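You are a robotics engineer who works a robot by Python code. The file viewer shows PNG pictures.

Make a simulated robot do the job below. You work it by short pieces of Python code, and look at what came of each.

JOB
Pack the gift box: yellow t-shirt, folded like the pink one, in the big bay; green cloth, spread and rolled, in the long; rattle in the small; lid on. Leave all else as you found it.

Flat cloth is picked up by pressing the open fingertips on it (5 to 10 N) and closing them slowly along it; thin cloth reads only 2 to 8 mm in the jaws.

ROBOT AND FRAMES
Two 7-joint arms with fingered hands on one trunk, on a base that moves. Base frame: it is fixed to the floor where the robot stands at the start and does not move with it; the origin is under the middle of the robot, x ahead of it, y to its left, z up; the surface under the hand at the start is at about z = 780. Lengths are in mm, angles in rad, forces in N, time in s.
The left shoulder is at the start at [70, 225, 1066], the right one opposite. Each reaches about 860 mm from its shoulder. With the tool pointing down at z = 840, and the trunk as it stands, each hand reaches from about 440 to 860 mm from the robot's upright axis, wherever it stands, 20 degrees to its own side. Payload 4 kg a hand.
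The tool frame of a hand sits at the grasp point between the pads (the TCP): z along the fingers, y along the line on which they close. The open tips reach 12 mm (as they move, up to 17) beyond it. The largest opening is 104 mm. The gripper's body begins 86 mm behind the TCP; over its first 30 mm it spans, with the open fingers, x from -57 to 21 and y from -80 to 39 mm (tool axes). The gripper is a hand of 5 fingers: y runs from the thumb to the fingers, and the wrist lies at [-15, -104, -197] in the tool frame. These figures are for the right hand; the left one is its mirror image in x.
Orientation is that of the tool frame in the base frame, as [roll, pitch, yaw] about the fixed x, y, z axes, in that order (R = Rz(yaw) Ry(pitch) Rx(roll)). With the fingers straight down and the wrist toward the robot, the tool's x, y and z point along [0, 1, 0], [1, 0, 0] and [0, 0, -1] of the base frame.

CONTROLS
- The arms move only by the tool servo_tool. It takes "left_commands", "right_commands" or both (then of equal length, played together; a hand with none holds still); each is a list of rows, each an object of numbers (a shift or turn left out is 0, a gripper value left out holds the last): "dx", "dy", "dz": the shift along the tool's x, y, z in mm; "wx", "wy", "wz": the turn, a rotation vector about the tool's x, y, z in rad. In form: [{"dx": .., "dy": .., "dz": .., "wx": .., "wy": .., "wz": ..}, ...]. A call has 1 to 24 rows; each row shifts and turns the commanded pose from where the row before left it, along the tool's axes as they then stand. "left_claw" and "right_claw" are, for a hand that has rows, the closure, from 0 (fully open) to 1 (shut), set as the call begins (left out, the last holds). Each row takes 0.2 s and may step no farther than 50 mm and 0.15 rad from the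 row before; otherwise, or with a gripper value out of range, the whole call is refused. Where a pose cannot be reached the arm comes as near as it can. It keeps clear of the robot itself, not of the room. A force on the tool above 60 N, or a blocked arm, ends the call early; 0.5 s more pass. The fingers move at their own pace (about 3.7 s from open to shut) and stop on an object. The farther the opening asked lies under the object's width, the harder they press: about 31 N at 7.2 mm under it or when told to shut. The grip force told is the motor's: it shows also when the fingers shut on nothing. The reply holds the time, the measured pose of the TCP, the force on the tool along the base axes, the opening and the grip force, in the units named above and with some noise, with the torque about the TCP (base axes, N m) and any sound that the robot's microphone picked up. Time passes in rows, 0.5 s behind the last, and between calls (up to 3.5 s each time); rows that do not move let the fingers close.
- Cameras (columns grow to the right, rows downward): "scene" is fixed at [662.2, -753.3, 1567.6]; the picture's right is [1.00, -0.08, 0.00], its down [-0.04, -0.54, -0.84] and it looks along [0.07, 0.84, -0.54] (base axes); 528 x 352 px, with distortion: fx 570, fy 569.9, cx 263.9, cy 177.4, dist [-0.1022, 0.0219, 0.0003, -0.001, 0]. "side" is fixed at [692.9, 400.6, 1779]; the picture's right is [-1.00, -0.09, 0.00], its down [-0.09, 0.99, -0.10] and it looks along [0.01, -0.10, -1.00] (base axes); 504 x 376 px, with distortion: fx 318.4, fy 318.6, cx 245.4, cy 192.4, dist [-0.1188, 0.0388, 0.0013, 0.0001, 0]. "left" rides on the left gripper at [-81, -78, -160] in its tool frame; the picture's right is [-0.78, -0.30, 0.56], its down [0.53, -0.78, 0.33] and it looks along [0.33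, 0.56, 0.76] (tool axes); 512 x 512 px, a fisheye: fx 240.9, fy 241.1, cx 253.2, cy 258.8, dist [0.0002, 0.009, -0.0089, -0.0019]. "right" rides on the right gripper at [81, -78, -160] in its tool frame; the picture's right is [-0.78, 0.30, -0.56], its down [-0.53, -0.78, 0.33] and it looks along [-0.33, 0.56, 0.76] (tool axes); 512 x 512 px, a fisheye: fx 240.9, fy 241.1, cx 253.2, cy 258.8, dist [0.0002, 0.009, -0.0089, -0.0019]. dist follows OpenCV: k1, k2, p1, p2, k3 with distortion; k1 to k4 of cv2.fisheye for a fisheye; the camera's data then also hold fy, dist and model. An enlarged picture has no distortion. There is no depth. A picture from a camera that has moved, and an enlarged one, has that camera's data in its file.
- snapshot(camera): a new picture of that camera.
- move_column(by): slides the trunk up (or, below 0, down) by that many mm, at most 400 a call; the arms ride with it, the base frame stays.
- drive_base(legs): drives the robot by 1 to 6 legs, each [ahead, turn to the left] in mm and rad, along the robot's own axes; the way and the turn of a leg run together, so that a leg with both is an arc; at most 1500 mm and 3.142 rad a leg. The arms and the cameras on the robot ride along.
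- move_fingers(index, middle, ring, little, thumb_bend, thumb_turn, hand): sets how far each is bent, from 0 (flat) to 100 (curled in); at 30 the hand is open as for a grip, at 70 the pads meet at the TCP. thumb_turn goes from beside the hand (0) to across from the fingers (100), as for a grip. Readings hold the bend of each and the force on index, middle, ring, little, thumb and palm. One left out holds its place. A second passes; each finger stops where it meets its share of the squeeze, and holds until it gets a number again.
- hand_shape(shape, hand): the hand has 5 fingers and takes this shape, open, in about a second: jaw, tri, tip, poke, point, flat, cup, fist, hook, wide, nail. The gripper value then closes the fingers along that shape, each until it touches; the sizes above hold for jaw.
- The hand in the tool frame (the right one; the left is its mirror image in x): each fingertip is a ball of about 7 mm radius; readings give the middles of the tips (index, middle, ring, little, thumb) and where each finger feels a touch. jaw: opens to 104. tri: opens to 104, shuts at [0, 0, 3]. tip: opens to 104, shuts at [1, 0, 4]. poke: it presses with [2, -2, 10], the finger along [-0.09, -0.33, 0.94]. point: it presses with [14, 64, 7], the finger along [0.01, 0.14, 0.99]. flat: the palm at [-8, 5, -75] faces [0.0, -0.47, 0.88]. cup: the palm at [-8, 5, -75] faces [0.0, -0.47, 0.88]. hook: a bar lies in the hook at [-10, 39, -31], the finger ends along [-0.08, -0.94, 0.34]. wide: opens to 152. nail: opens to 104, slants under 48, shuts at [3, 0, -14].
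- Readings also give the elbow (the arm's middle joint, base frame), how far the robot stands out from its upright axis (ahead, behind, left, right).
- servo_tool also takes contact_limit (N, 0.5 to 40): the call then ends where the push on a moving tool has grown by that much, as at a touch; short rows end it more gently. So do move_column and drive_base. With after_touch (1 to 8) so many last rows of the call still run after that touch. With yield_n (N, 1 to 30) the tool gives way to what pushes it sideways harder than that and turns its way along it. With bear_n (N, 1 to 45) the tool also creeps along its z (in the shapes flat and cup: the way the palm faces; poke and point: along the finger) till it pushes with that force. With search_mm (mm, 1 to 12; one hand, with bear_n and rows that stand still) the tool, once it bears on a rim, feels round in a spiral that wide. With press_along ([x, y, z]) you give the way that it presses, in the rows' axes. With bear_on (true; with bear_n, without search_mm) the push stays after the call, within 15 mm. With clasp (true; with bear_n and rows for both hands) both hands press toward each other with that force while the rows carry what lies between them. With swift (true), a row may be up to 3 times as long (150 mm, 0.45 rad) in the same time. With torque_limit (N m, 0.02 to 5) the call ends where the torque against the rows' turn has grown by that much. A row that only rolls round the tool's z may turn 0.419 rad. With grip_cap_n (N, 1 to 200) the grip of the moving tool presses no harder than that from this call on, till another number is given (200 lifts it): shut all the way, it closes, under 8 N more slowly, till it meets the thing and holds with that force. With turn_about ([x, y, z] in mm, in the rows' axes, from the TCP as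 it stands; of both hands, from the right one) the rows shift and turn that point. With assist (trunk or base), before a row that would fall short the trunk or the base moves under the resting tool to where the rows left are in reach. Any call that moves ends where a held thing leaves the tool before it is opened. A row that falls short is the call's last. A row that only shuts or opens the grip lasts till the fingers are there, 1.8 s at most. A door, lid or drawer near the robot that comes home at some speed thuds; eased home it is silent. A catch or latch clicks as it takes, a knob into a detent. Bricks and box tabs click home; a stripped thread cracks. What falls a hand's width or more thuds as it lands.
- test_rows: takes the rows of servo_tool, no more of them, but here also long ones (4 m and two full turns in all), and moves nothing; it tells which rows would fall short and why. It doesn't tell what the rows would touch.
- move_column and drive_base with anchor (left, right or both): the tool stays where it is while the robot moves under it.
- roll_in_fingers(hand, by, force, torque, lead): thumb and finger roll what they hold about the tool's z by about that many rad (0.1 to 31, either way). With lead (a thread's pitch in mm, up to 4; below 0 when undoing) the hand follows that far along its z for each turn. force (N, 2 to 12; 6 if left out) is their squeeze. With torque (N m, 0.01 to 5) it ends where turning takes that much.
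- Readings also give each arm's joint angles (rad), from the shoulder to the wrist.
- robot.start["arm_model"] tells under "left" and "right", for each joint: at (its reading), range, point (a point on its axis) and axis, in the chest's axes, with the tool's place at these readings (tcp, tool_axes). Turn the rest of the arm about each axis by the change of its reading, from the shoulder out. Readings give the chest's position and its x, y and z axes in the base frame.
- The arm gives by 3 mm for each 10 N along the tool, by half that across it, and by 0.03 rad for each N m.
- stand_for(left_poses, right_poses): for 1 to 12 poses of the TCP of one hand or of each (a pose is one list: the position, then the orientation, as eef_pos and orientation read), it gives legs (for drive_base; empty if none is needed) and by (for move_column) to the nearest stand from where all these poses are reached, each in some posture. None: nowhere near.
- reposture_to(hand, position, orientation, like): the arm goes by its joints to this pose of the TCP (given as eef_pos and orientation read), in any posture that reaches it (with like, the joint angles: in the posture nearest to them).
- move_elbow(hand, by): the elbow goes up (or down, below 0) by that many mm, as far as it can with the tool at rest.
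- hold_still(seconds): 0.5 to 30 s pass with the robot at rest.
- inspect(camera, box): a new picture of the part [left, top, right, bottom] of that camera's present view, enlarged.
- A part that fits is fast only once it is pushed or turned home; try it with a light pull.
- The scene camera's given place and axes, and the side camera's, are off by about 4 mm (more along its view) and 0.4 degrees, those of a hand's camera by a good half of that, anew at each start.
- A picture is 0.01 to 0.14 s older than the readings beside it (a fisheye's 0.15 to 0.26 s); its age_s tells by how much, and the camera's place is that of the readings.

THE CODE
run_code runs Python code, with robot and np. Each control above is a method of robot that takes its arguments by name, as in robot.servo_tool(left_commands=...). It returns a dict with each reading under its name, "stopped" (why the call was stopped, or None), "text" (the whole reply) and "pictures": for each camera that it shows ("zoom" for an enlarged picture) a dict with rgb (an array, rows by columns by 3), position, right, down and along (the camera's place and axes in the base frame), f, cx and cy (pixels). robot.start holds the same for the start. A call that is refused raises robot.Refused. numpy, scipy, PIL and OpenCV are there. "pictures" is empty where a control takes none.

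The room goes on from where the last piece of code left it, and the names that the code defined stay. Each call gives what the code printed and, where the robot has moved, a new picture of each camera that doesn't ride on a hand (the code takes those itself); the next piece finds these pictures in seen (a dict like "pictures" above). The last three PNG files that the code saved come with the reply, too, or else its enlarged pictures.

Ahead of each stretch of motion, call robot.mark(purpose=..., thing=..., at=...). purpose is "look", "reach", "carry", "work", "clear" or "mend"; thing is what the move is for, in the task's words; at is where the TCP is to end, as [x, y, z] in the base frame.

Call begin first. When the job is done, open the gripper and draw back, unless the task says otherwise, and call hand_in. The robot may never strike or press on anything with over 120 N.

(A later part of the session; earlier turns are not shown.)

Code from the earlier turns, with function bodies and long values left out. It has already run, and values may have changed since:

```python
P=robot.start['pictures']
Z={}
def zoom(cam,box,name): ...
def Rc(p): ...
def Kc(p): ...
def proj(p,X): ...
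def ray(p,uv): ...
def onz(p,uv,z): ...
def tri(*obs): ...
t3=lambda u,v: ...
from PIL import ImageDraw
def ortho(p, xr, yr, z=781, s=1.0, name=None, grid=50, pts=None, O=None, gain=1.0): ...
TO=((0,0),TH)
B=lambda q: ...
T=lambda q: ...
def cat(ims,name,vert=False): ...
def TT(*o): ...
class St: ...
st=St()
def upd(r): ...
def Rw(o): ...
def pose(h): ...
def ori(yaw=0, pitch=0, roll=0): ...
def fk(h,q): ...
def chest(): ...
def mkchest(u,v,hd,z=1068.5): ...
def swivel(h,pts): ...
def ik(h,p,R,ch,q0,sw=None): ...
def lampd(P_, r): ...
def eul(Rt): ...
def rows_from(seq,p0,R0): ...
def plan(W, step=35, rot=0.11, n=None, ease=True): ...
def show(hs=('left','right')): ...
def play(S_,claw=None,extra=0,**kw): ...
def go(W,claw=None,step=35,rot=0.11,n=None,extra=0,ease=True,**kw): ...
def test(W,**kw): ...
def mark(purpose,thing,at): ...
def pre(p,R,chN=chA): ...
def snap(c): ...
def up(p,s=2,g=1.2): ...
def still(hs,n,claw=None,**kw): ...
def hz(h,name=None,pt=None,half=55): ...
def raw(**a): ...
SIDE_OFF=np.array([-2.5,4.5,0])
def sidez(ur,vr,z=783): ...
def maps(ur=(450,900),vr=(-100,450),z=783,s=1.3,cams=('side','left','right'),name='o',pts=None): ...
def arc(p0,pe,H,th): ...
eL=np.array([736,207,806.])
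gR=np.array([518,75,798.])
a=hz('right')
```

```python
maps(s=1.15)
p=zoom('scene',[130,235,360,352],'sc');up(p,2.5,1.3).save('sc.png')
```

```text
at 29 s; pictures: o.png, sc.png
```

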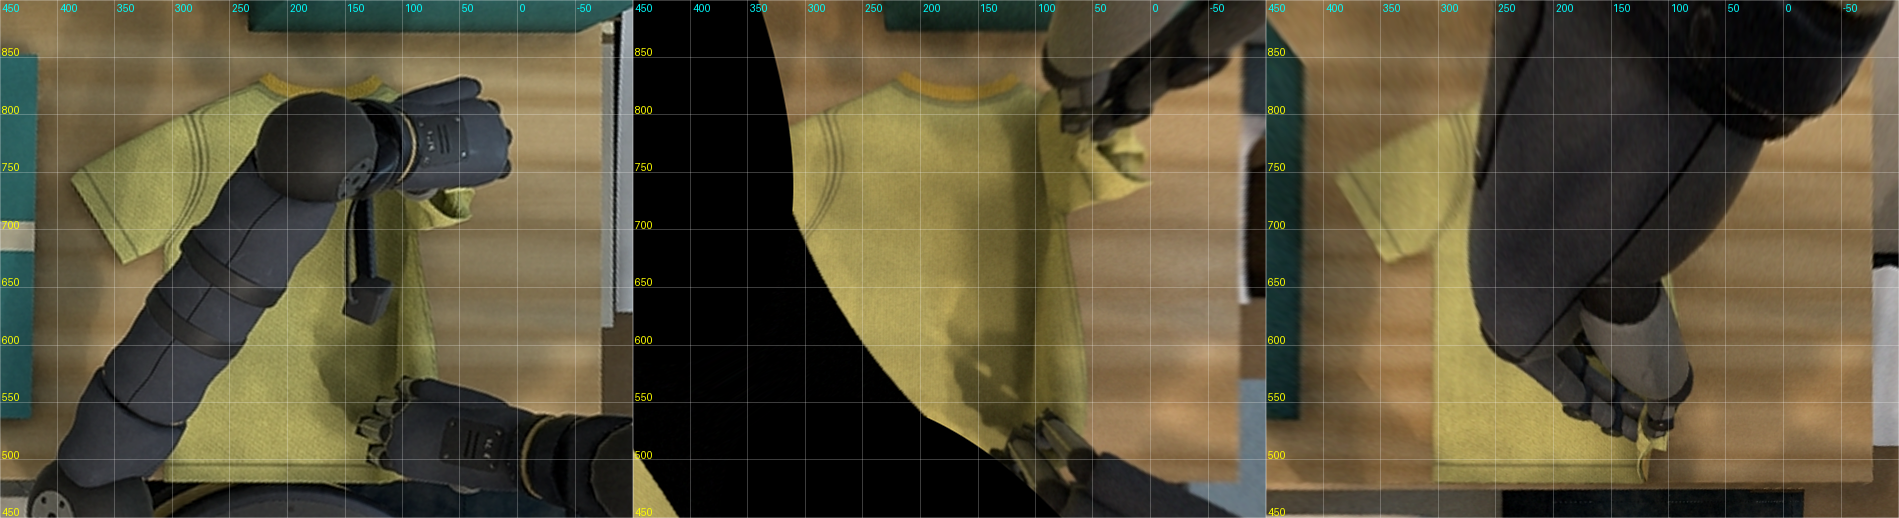

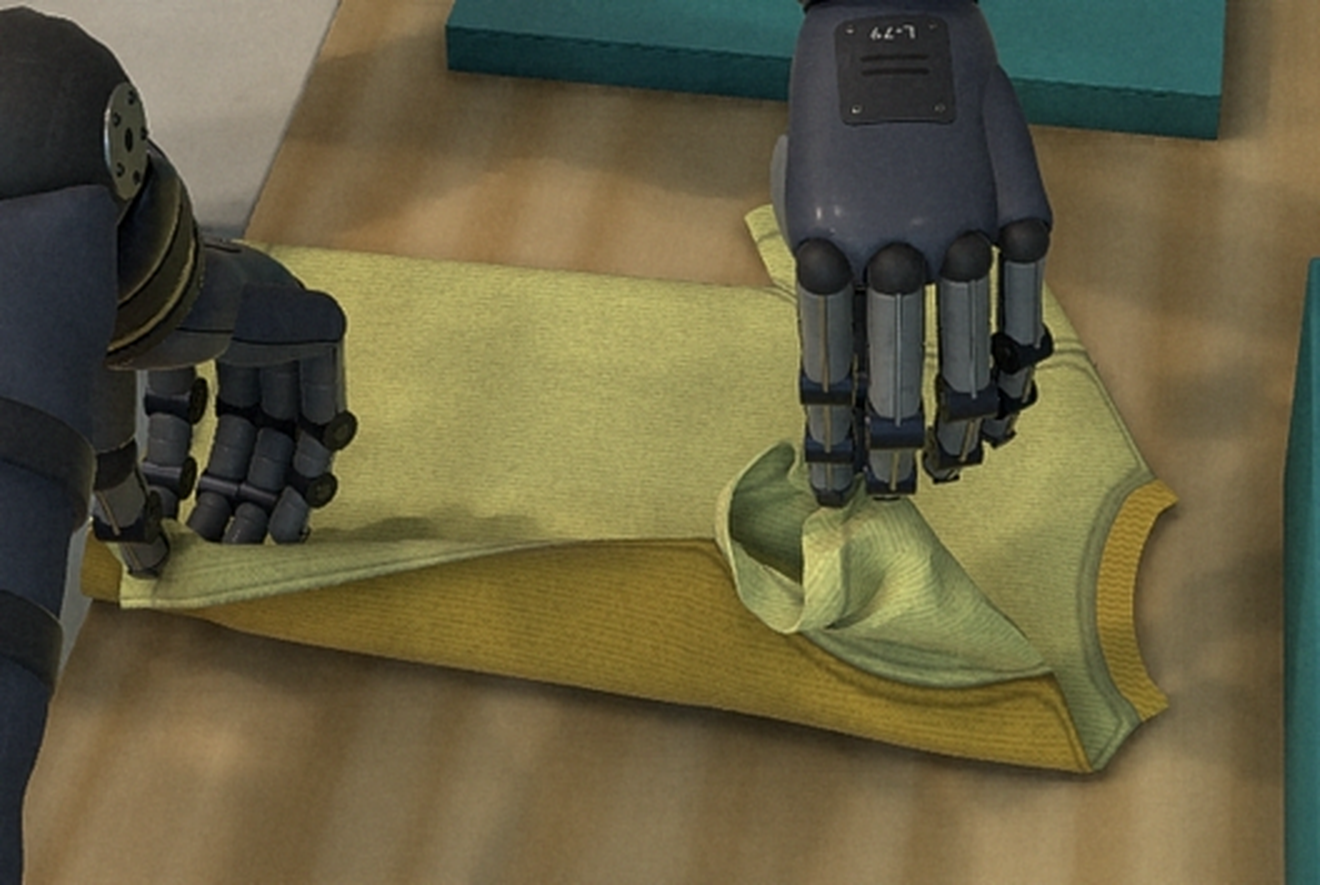

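```python
mark('work','yellow t-shirt',(732,205,806))
go({'left':[((735,160,866),ori(-80,18)),((733,192,836),ori(-80,23)),((732,204,808),ori(-80,26))],'right':[((513,124,818),ori(80,-15)),((512,133,810),ori(82,-21)),((512,138,803),ori(84,-25))]},step=16);show()
maps(s=1.15)
p=zoom('scene',[130,235,360,352],'sc');up(p,2.5,1.3).save('sc.png')
```

```text
| left joints allow a turn about the tool's z of: [2.094, -3.665]
  | right joints allow a turn about the tool's z of: [1.396, -1.396]
left p [732.5 204.1 808.2] y [0.16, -0.89, 0.44] z [0.08, -0.43, -0.9] F [-0.5  0.3  1.6] w 0.0 g 31.2 ff [0.0, 0.0, 0.0, 0.0, 0.0, 0.1] 
    elbow [415.3 424.8 863. ] sw 42 q [0.68, 0.61, -0.37, 1.36, 1.74, -1.4, -1.15] lamp 89
right p [512.1 138.2 802.8] y [0.1, 0.9, -0.42] z [-0.04, -0.42, -0.91] F [ 0.3 -0.1  0. ] w 8.2 g 11.9 ff [0.1, 0.0, 0.0, 0.0, 0.0, 0.1] 
    elbow [ 534.9 -176.5  946. ] sw 65 q [1.19, -0.04, -1.35, 1.72, 1.17, -1.64, 0.2] lamp 290
t 31.1 stopped None chest [ 158.8   16.8 1068.6] hd -0.0
at 31 s; pictures: scene, side, o.png, sc.png
```

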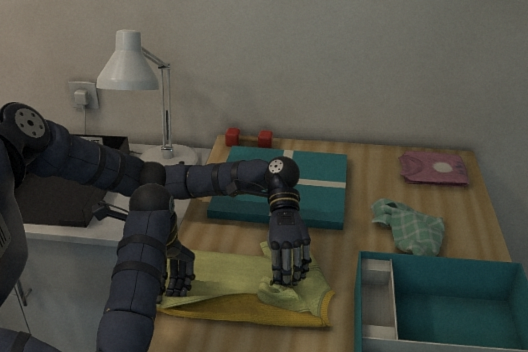

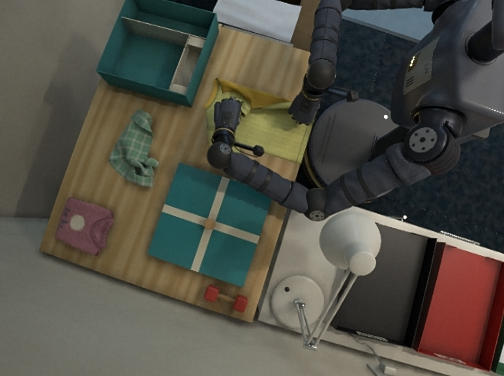

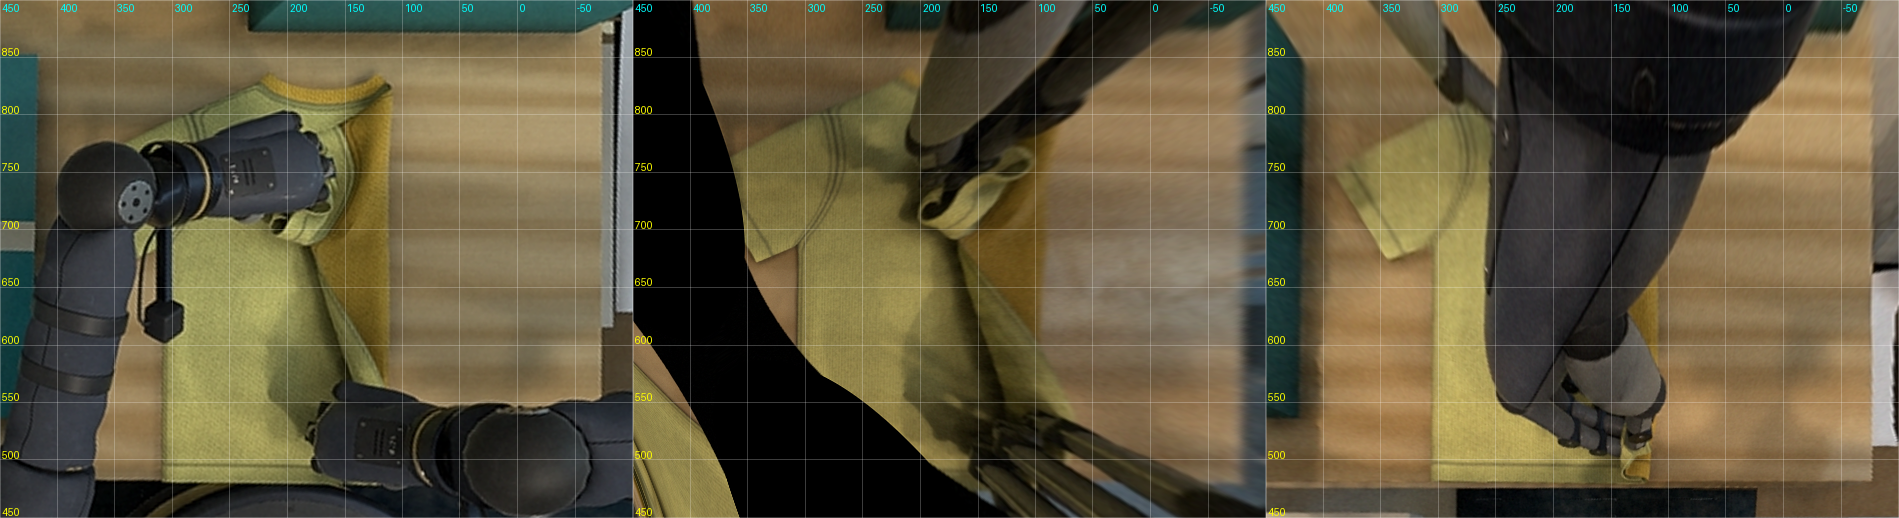

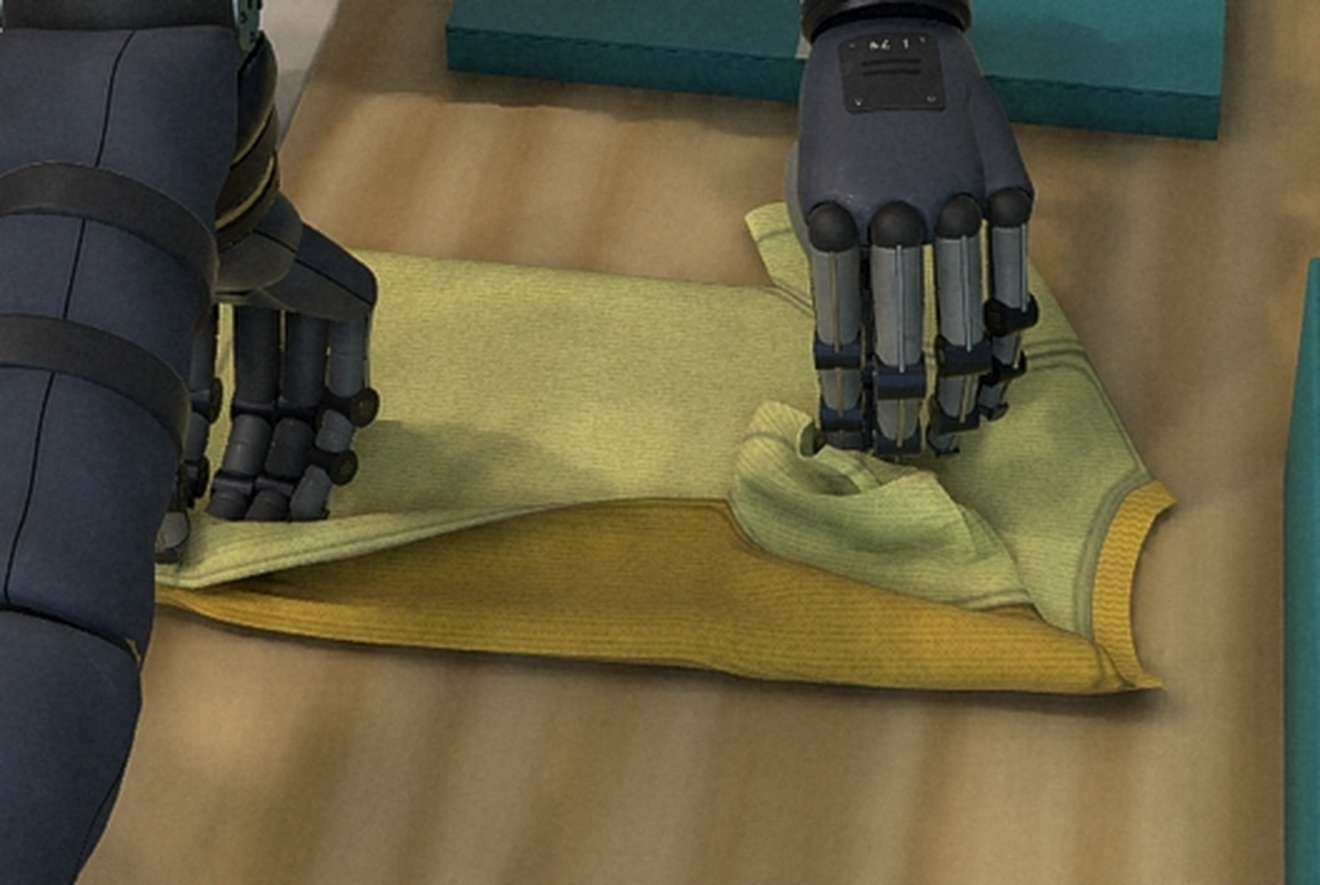

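```python
mark('work','yellow t-shirt',(732,190,806))
go({'left':[((732,190,806),ori(-80,28))],'right':[((512,128,803),ori(84,-27))]},n=3)
mark('clear','yellow t-shirt',(732,215,830))
go({'left':[((732,193,810),ori(-80,28))],'right':[((512,130,806),ori(84,-25))]},n=4,claw={'left':0.78,'right':0.74});show()
maps(s=1.15)
p=zoom('scene',[130,235,360,352],'sc');up(p,2.5,1.3).save('sc.png')
cat([hz('left',half=90),hz('right',half=70)],'h')
```

```text
| left joints allow a turn about the tool's z of: [2.094, -3.665]
  | right joints allow a turn about the tool's z of: [1.396, -1.396]
  | left joints allow a turn about the tool's z of: [2.094, -3.665]
  | right joints allow a turn about the tool's z of: [1.571, -1.571]
left p [731.9 193.3 809.6] y [0.15, -0.87, 0.47] z [0.08, -0.46, -0.88] F [0.3 0.6 0. ] w 22.7 g 0.0 ff [0.0, 0.0, 0.0, 0.0, 0.0, 0.1] 
    elbow [415.4 419.7 859. ] sw 41 q [0.67, 0.59, -0.36, 1.36, 1.76, -1.39, -1.16] lamp 93
right p [512.1 129.7 806.5] y [0.09, 0.9, -0.42] z [-0.04, -0.42, -0.91] F [-0.1 -0.1 -2. ] w 28.3 g 0.1 ff [0.0, 0.1, 0.0, 0.0, 0.0, 0.0] 
    elbow [ 541.1 -186.4  961. ] sw 69 q [1.24, -0.01, -1.39, 1.74, 1.22, -1.6, 0.21] lamp 297
t 33.5 stopped None chest [ 158.9   16.7 1068.5] hd -0.0
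at 34 s; pictures: scene, side, o.png, sc.png, h.png
```

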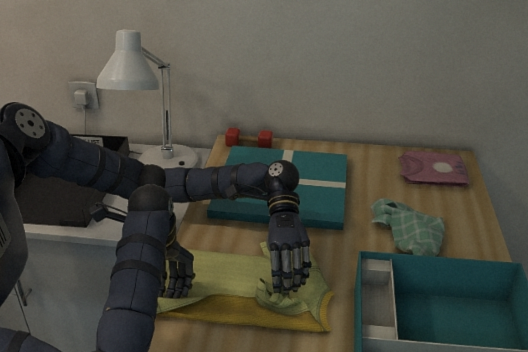

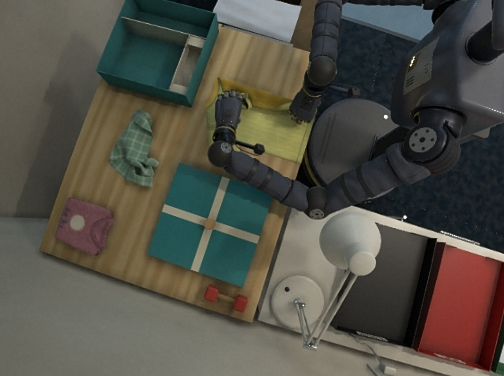

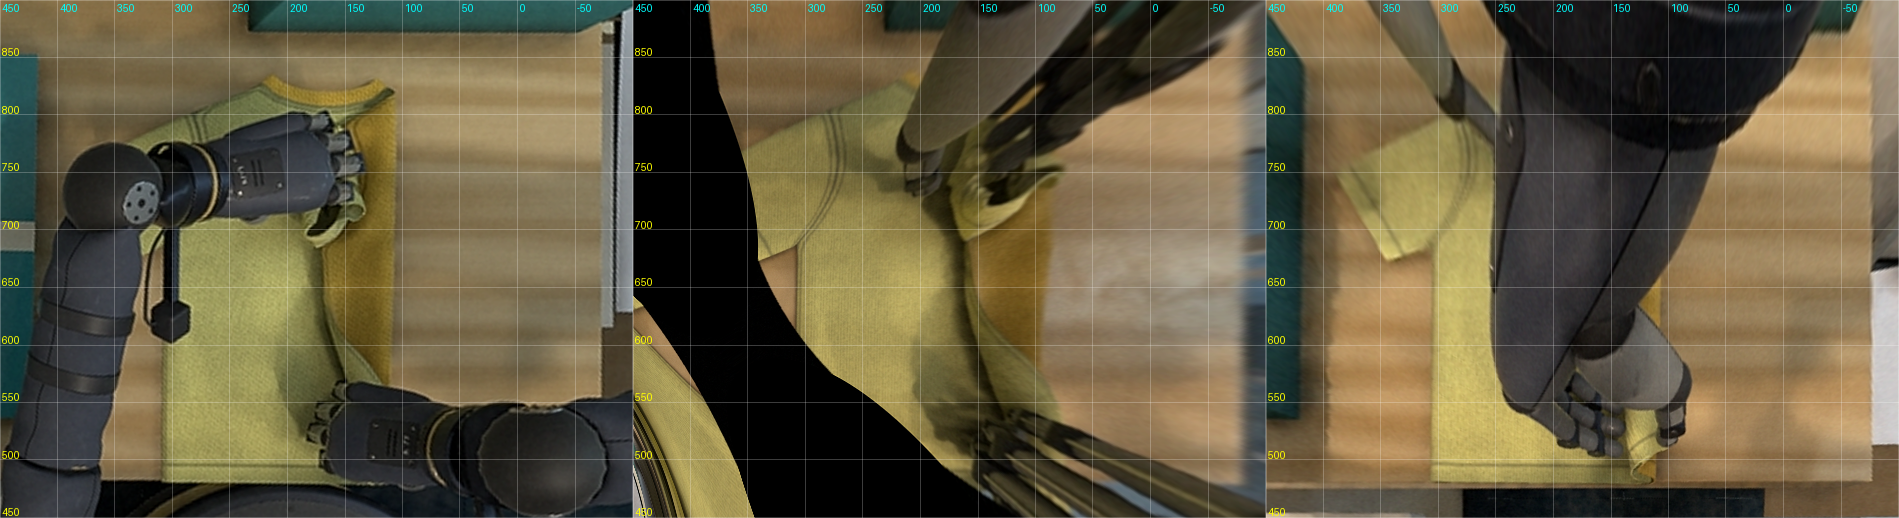

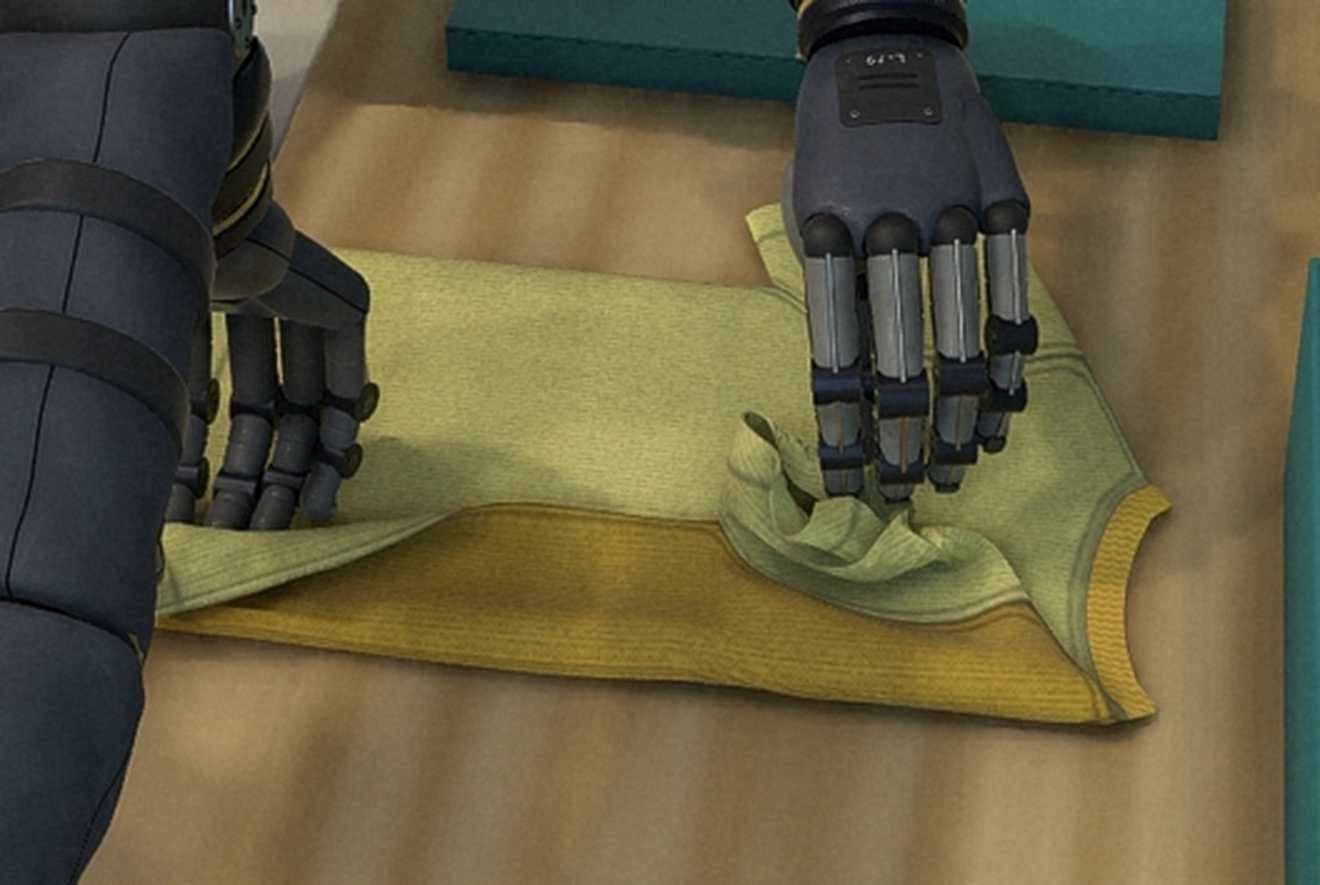

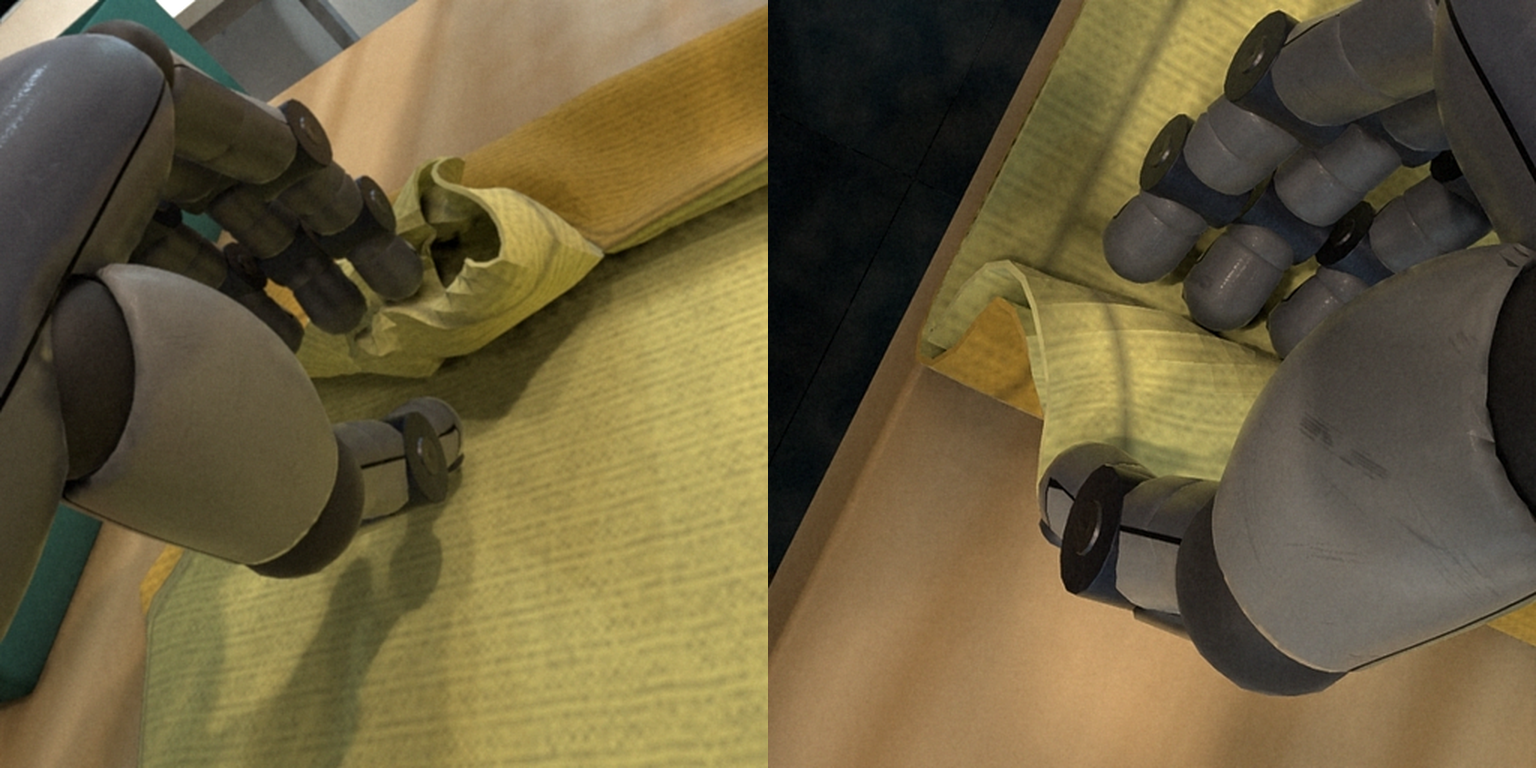

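```python
mark('clear','yellow t-shirt',(732,215,850))
go({'left':[((732,212,850),ori(-80,15))],'right':[((512,132,840),ori(84,-5))]},step=14,rot=0.09);show()
def look(ur=(450,900),vr=(50,420),sb=[130,235,360,352],z=783):
    maps(ur,vr,s=1.5,z=z)
    p=zoom('scene',sb,'sc');up(p,2.2,1.3).save('sc.png')
    cat([hz('left',half=110),hz('right',half=110)],'h')
look()
```

```text
| left joints allow a turn about the tool's z of: [2.094, -3.665]
  | right joints allow a turn about the tool's z of: [2.269, -2.443]
left p [732.7 212.1 849.5] y [0.17, -0.95, 0.26] z [0.05, -0.25, -0.97] F [-0.3 -0.3 -0.2] w 22.7 g 0.1 ff [0.0, 0.0, 0.0, 0.1, 0.1, 0.0] 
    elbow [439.  433.8 897. ] sw 44 q [0.83, 0.65, -0.46, 1.43, 1.63, -1.49, -0.96] lamp 70
right p [511.9 132.5 840.1] y [0.11, 0.99, -0.09] z [-0.0, -0.09, -1.0] F [-0.2  0.3 -0.8] w 28.3 g 0.0 ff [0.0, 0.1, 0.0, 0.0, 0.1, 0.0] 
    elbow [ 531.3 -246.7  938. ] sw 63 q [1.15, 0.18, -1.26, 1.98, 1.14, -1.39, 0.21] lamp 360
t 35.3 stopped None chest [ 158.9   16.7 1068.5] hd -0.0
at 35 s; pictures: scene, side, o.png, sc.png, h.png
```

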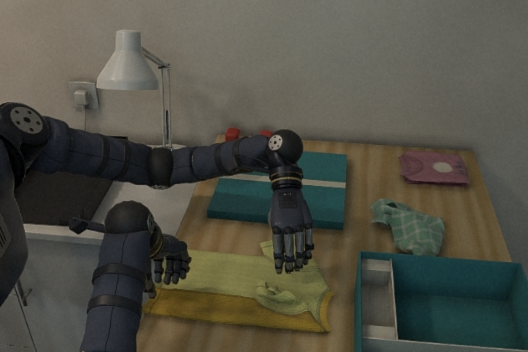

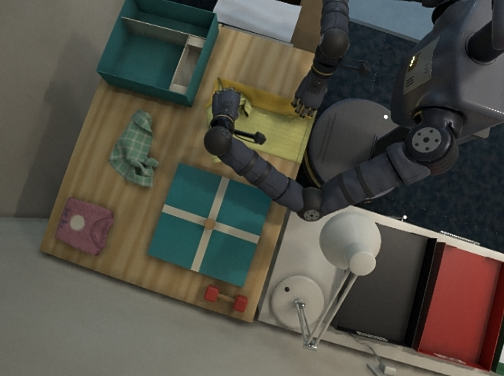

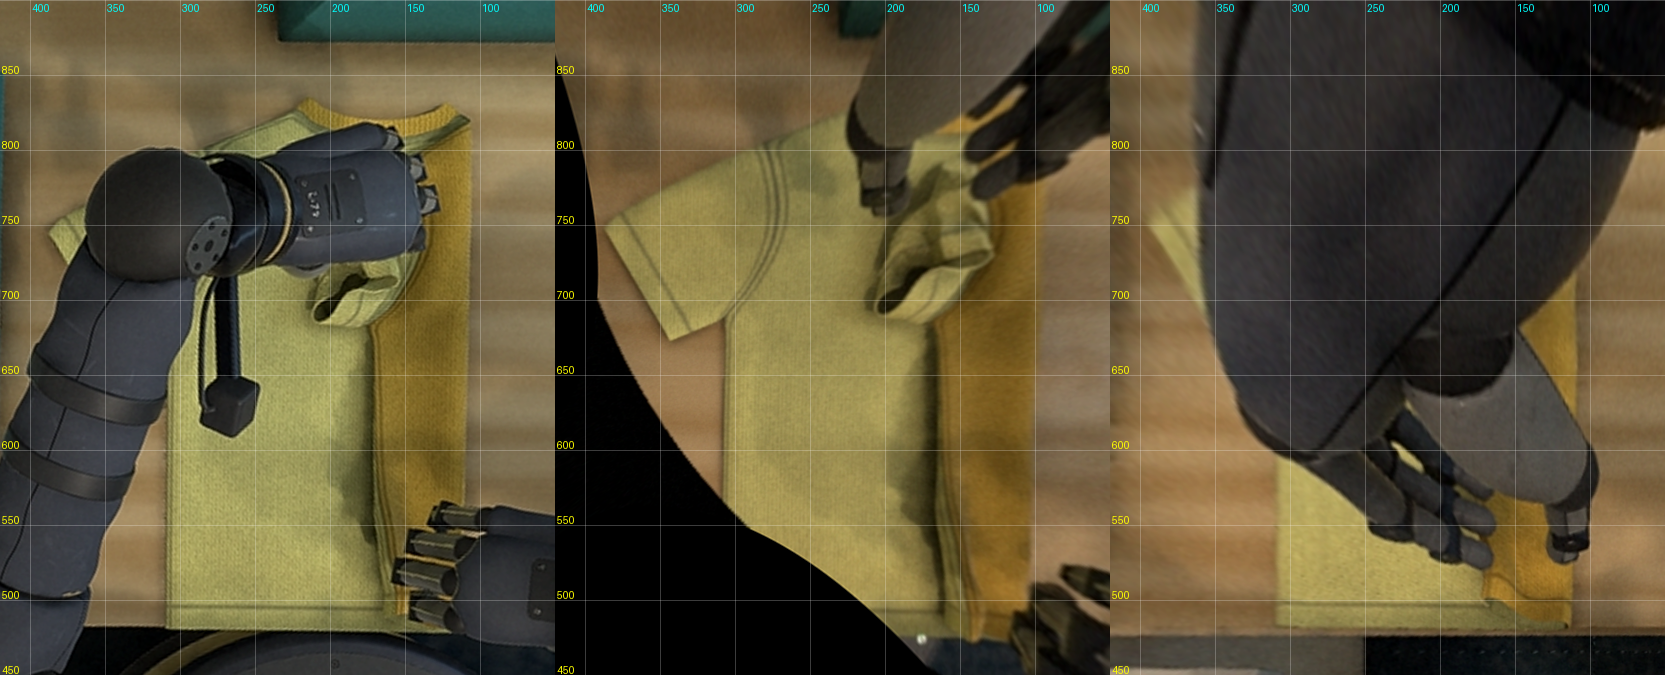

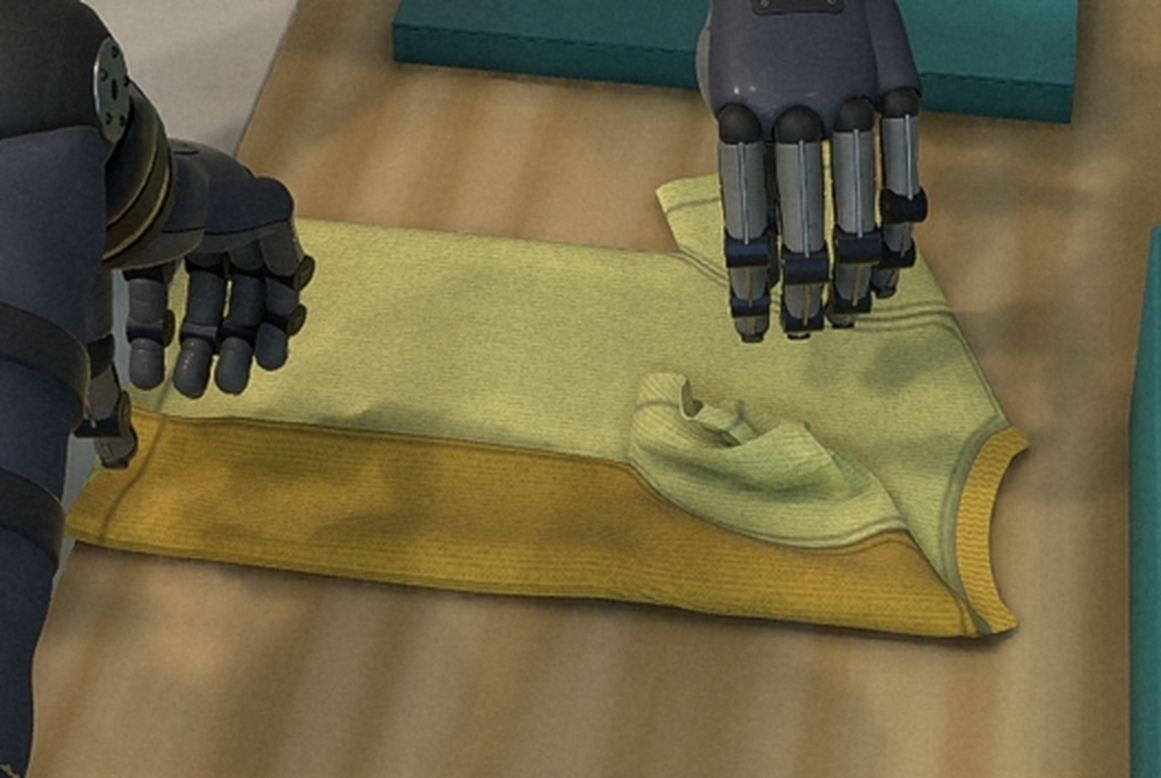

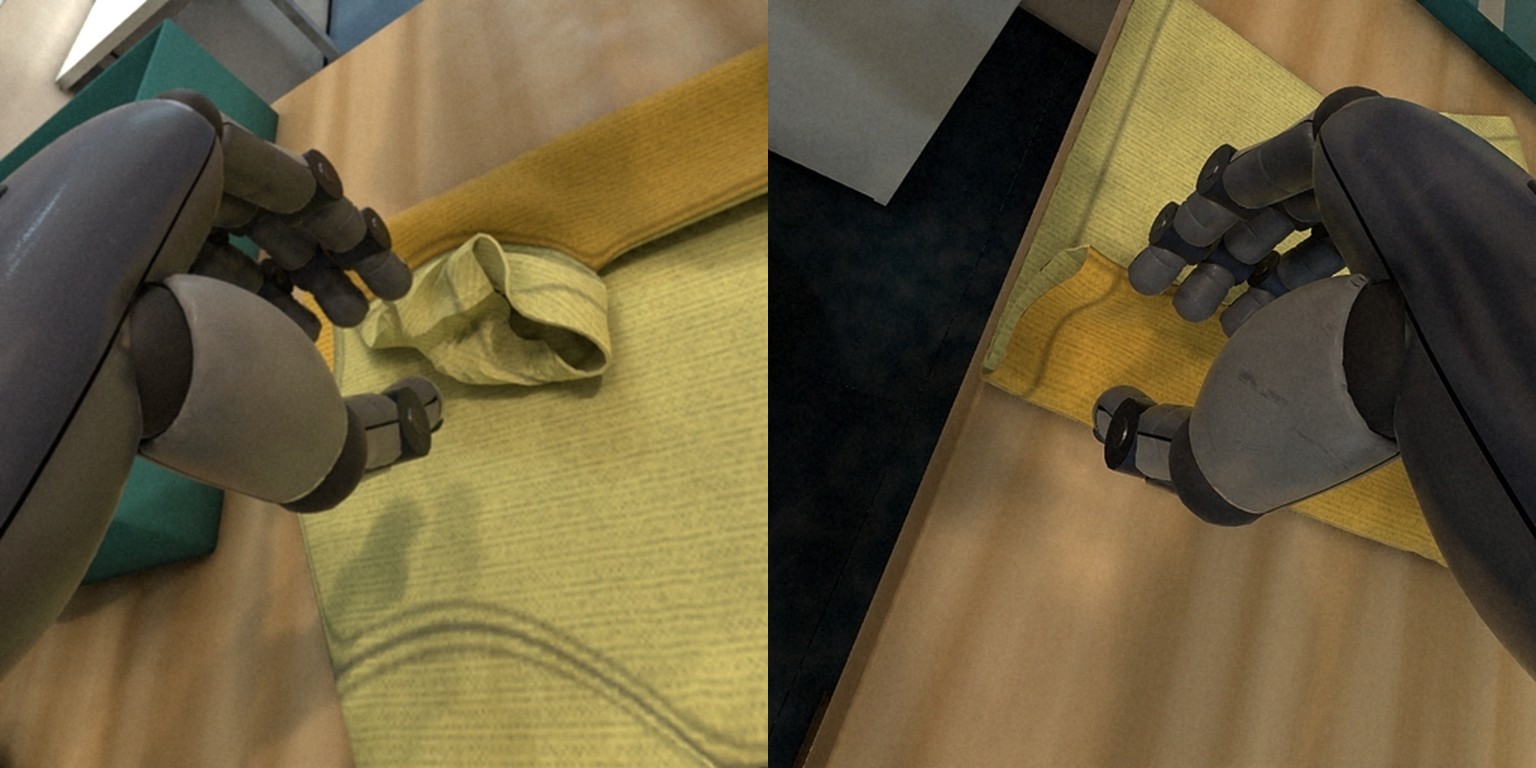

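```python
def zat(cam,pt,half):
    p=snap(cam) if cam in('left','right') else P[cam]
    c=proj(p,B(pt))[0];H,W=p['rgb'].shape[:2]
    hx=half;hy=half*H/W
    z=dict(robot.inspect(camera=cam,box=[int(max(0,c[0]-hx)),int(max(0,c[1]-hy)),int(min(W,c[0]+hx)),int(min(H,c[1]+hy))])['pictures']['zoom'])
    if cam=='side':z['position']=z['position']+B(SIDE_OFF)
    Z[cam]=z;return z
def ticks(p,s=1.5,g=1.35):
    I=up(p,s,g);d=ImageDraw.Draw(I,'RGBA');H,W=p['rgb'].shape[:2]
    for x in range(0,W,50):d.line([x*s,0,x*s,H*s],fill=(255,255,255,45));d.text((x*s+2,1),str(x),fill=(0,255,255,255))
    for y in range(50,H,50):d.line([0,y*s,W*s,y*s],fill=(255,255,255,45));d.text((1,y*s+1),str(y),fill=(0,255,255,255))
    return I
def multi(pt,cams,name='m',mm=80,s=1.5):
    ims=[]
    for c in cams:
        p=snap(c) if c in('left','right') else P[c]
        half=mm/np.linalg.norm(B(pt)-p['position'])*p['f']
        ims.append(ticks(zat(c,pt,half),s))
    cat(ims,name)
multi((730,185,805),['left','scene']);multi((730,185,805),['side'],'m2')
```

```text
at 35 s; pictures: m.png, m2.png
```

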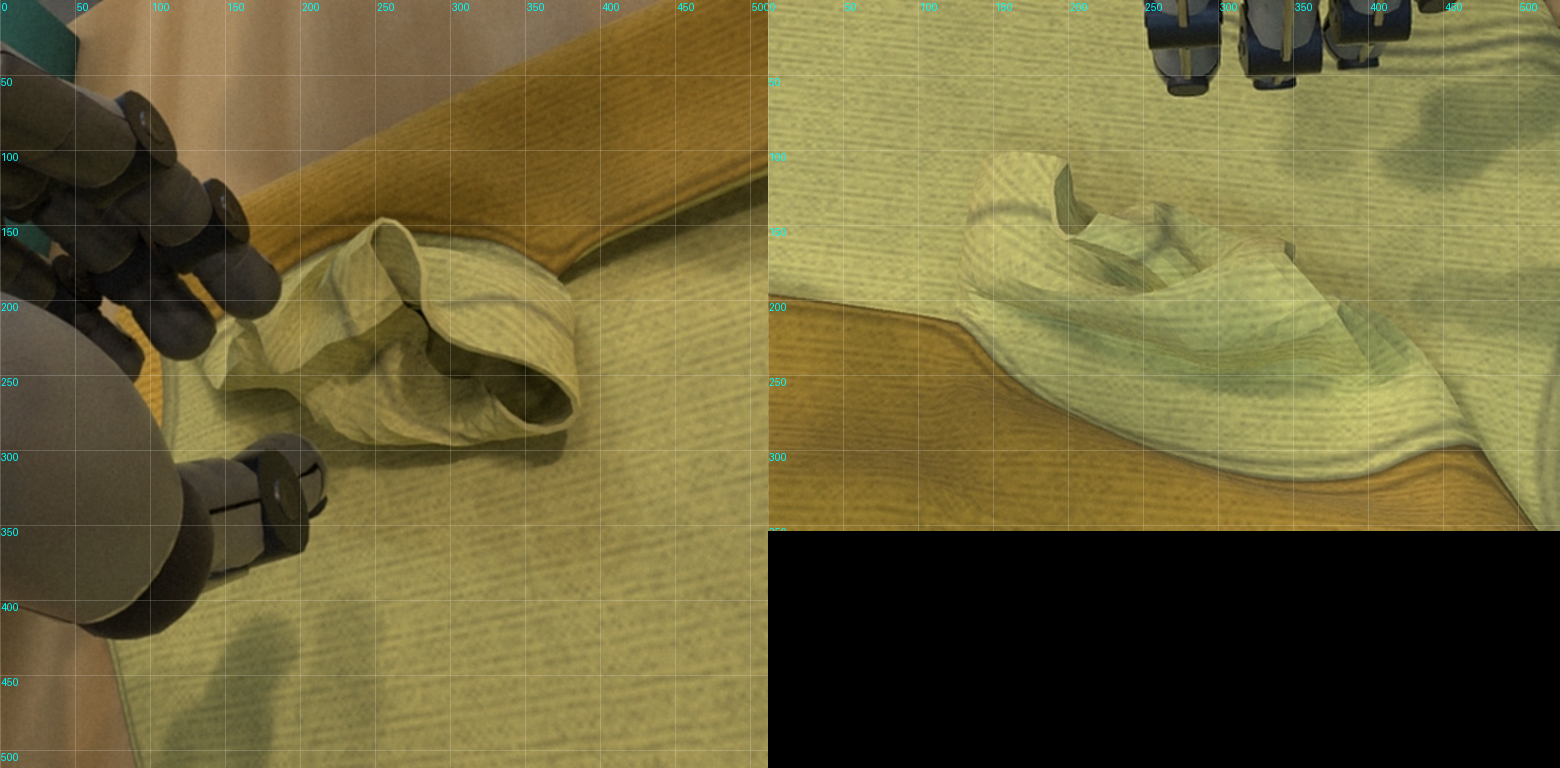

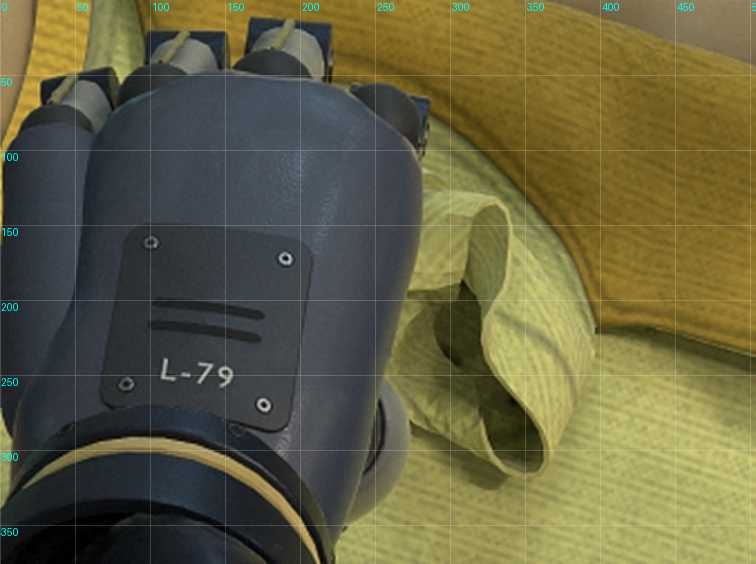

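```python
l,c_,s_=Z['left'],Z['scene'],Z['side']
print('loop A',TT((l,(255,146)),(s_,(325,128))))
print('loop B',TT((l,(383,275)),(s_,(355,312)),(c_,(170,102))))
print('armpit',TT((l,(372,188)),(s_,(398,220)),(c_,(127,215))))
print('peak',TT((l,(146,259)),(c_,(350,163))),TT((l,(210,270)),(c_,(262,135))))
print('pt',TT((l,(268,203)),(s_,(311,188))))
for n,uv in dict(A=(255,146),B=(383,275),pt=(268,203),pk=(146,259),k=(240,295),k2=(200,262)).items():
    print(n,[proj(c_,onz(l,uv,z))[0].round(0).tolist() for z in (795,805,815,825)],[T(onz(l,uv,z)).round(0).tolist() for z in (805,)])
```

```text
loop A (array([709., 169., 825.]), array([0.7, 0.7]))
loop B (array([689., 216., 801.]), array([3.9, 3.6, 7.4]))
armpit (array([685., 178., 790.]), array([1. , 2.6, 3.2]))
peak (array([758., 187., 815.]), array([4.2, 4.2])) (array([732., 199., 813.]), array([5.5, 5.5]))
pt (array([709., 188., 820.]), array([0.7, 0.7]))
A [[228.0, 306.0], [216.0, 257.0], [203.0, 209.0], [191.0, 161.0]] [[718.0, 150.0, 805.0]]
B [[138.0, 129.0], [131.0, 92.0], [124.0, 56.0], [117.0, 19.0]] [[684.0, 217.0, 805.0]]
pt [[233.0, 235.0], [220.0, 192.0], [208.0, 148.0], [195.0, 105.0]] [[717.0, 178.0, 805.0]]
pk [[425.0, 246.0], [402.0, 202.0], [379.0, 158.0], [356.0, 114.0]] [[771.0, 180.0, 805.0]]
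k [[296.0, 165.0], [280.0, 126.0], [265.0, 87.0], [249.0, 48.0]] [[732.0, 208.0, 805.0]]
k2 [[342.0, 213.0], [323.0, 171.0], [305.0, 129.0], [287.0, 87.0]] [[746.0, 190.0, 805.0]]
at 35 s; pictures: none, as the robot has not moved
```

```python
mark('work','yellow t-shirt',(742,255,812))
go({'left':[((722,160,846),ori(-90,8)),((712,138,825),ori(-98,3)),((712,146,804),ori(-100,0))]},claw={'left':0.9},step=22)
go({'left':[((722,190,802),ori(-100,0)),((738,245,801),ori(-100,0)),((742,275,822),ori(-92,0)),((742,300,850),ori(-80,0))]},step=16);show()
look()
```

```text
| left joints allow a turn about the tool's z of: [1.92, -2.094]
  | left joints allow a turn about the tool's z of: [1.92, -4.014]
left p [741.8 300.2 849.4] y [0.18, -0.98, 0.01] z [-0.0, -0.01, -1.0] F [ 0.8  0.2 -1.7] w 10.4 g 0.1 ff [0.0, 0.0, 0.1, 0.0, 0.1, 0.1] 
    elbow [449.4 452.4 939. ] sw 49 q [0.98, 0.73, -0.56, 1.29, 1.55, -1.65, -1.03] lamp 43
right p [511.8 132.1 839.9] y [0.11, 0.99, -0.09] z [-0.0, -0.09, -1.0] F [-0.1  0.3  0. ] w 28.3 g 0.0 ff [0.0, 0.0, 0.0, 0.1, 0.0, 0.0] 
    elbow [ 531.3 -246.7  938. ] sw 63 q [1.15, 0.18, -1.26, 1.98, 1.15, -1.4, 0.21] lamp 360
t 40.0 stopped None chest [ 158.7   16.8 1067.9] hd -0.0
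at 40 s; pictures: scene, side, o.png, sc.png, h.png
```

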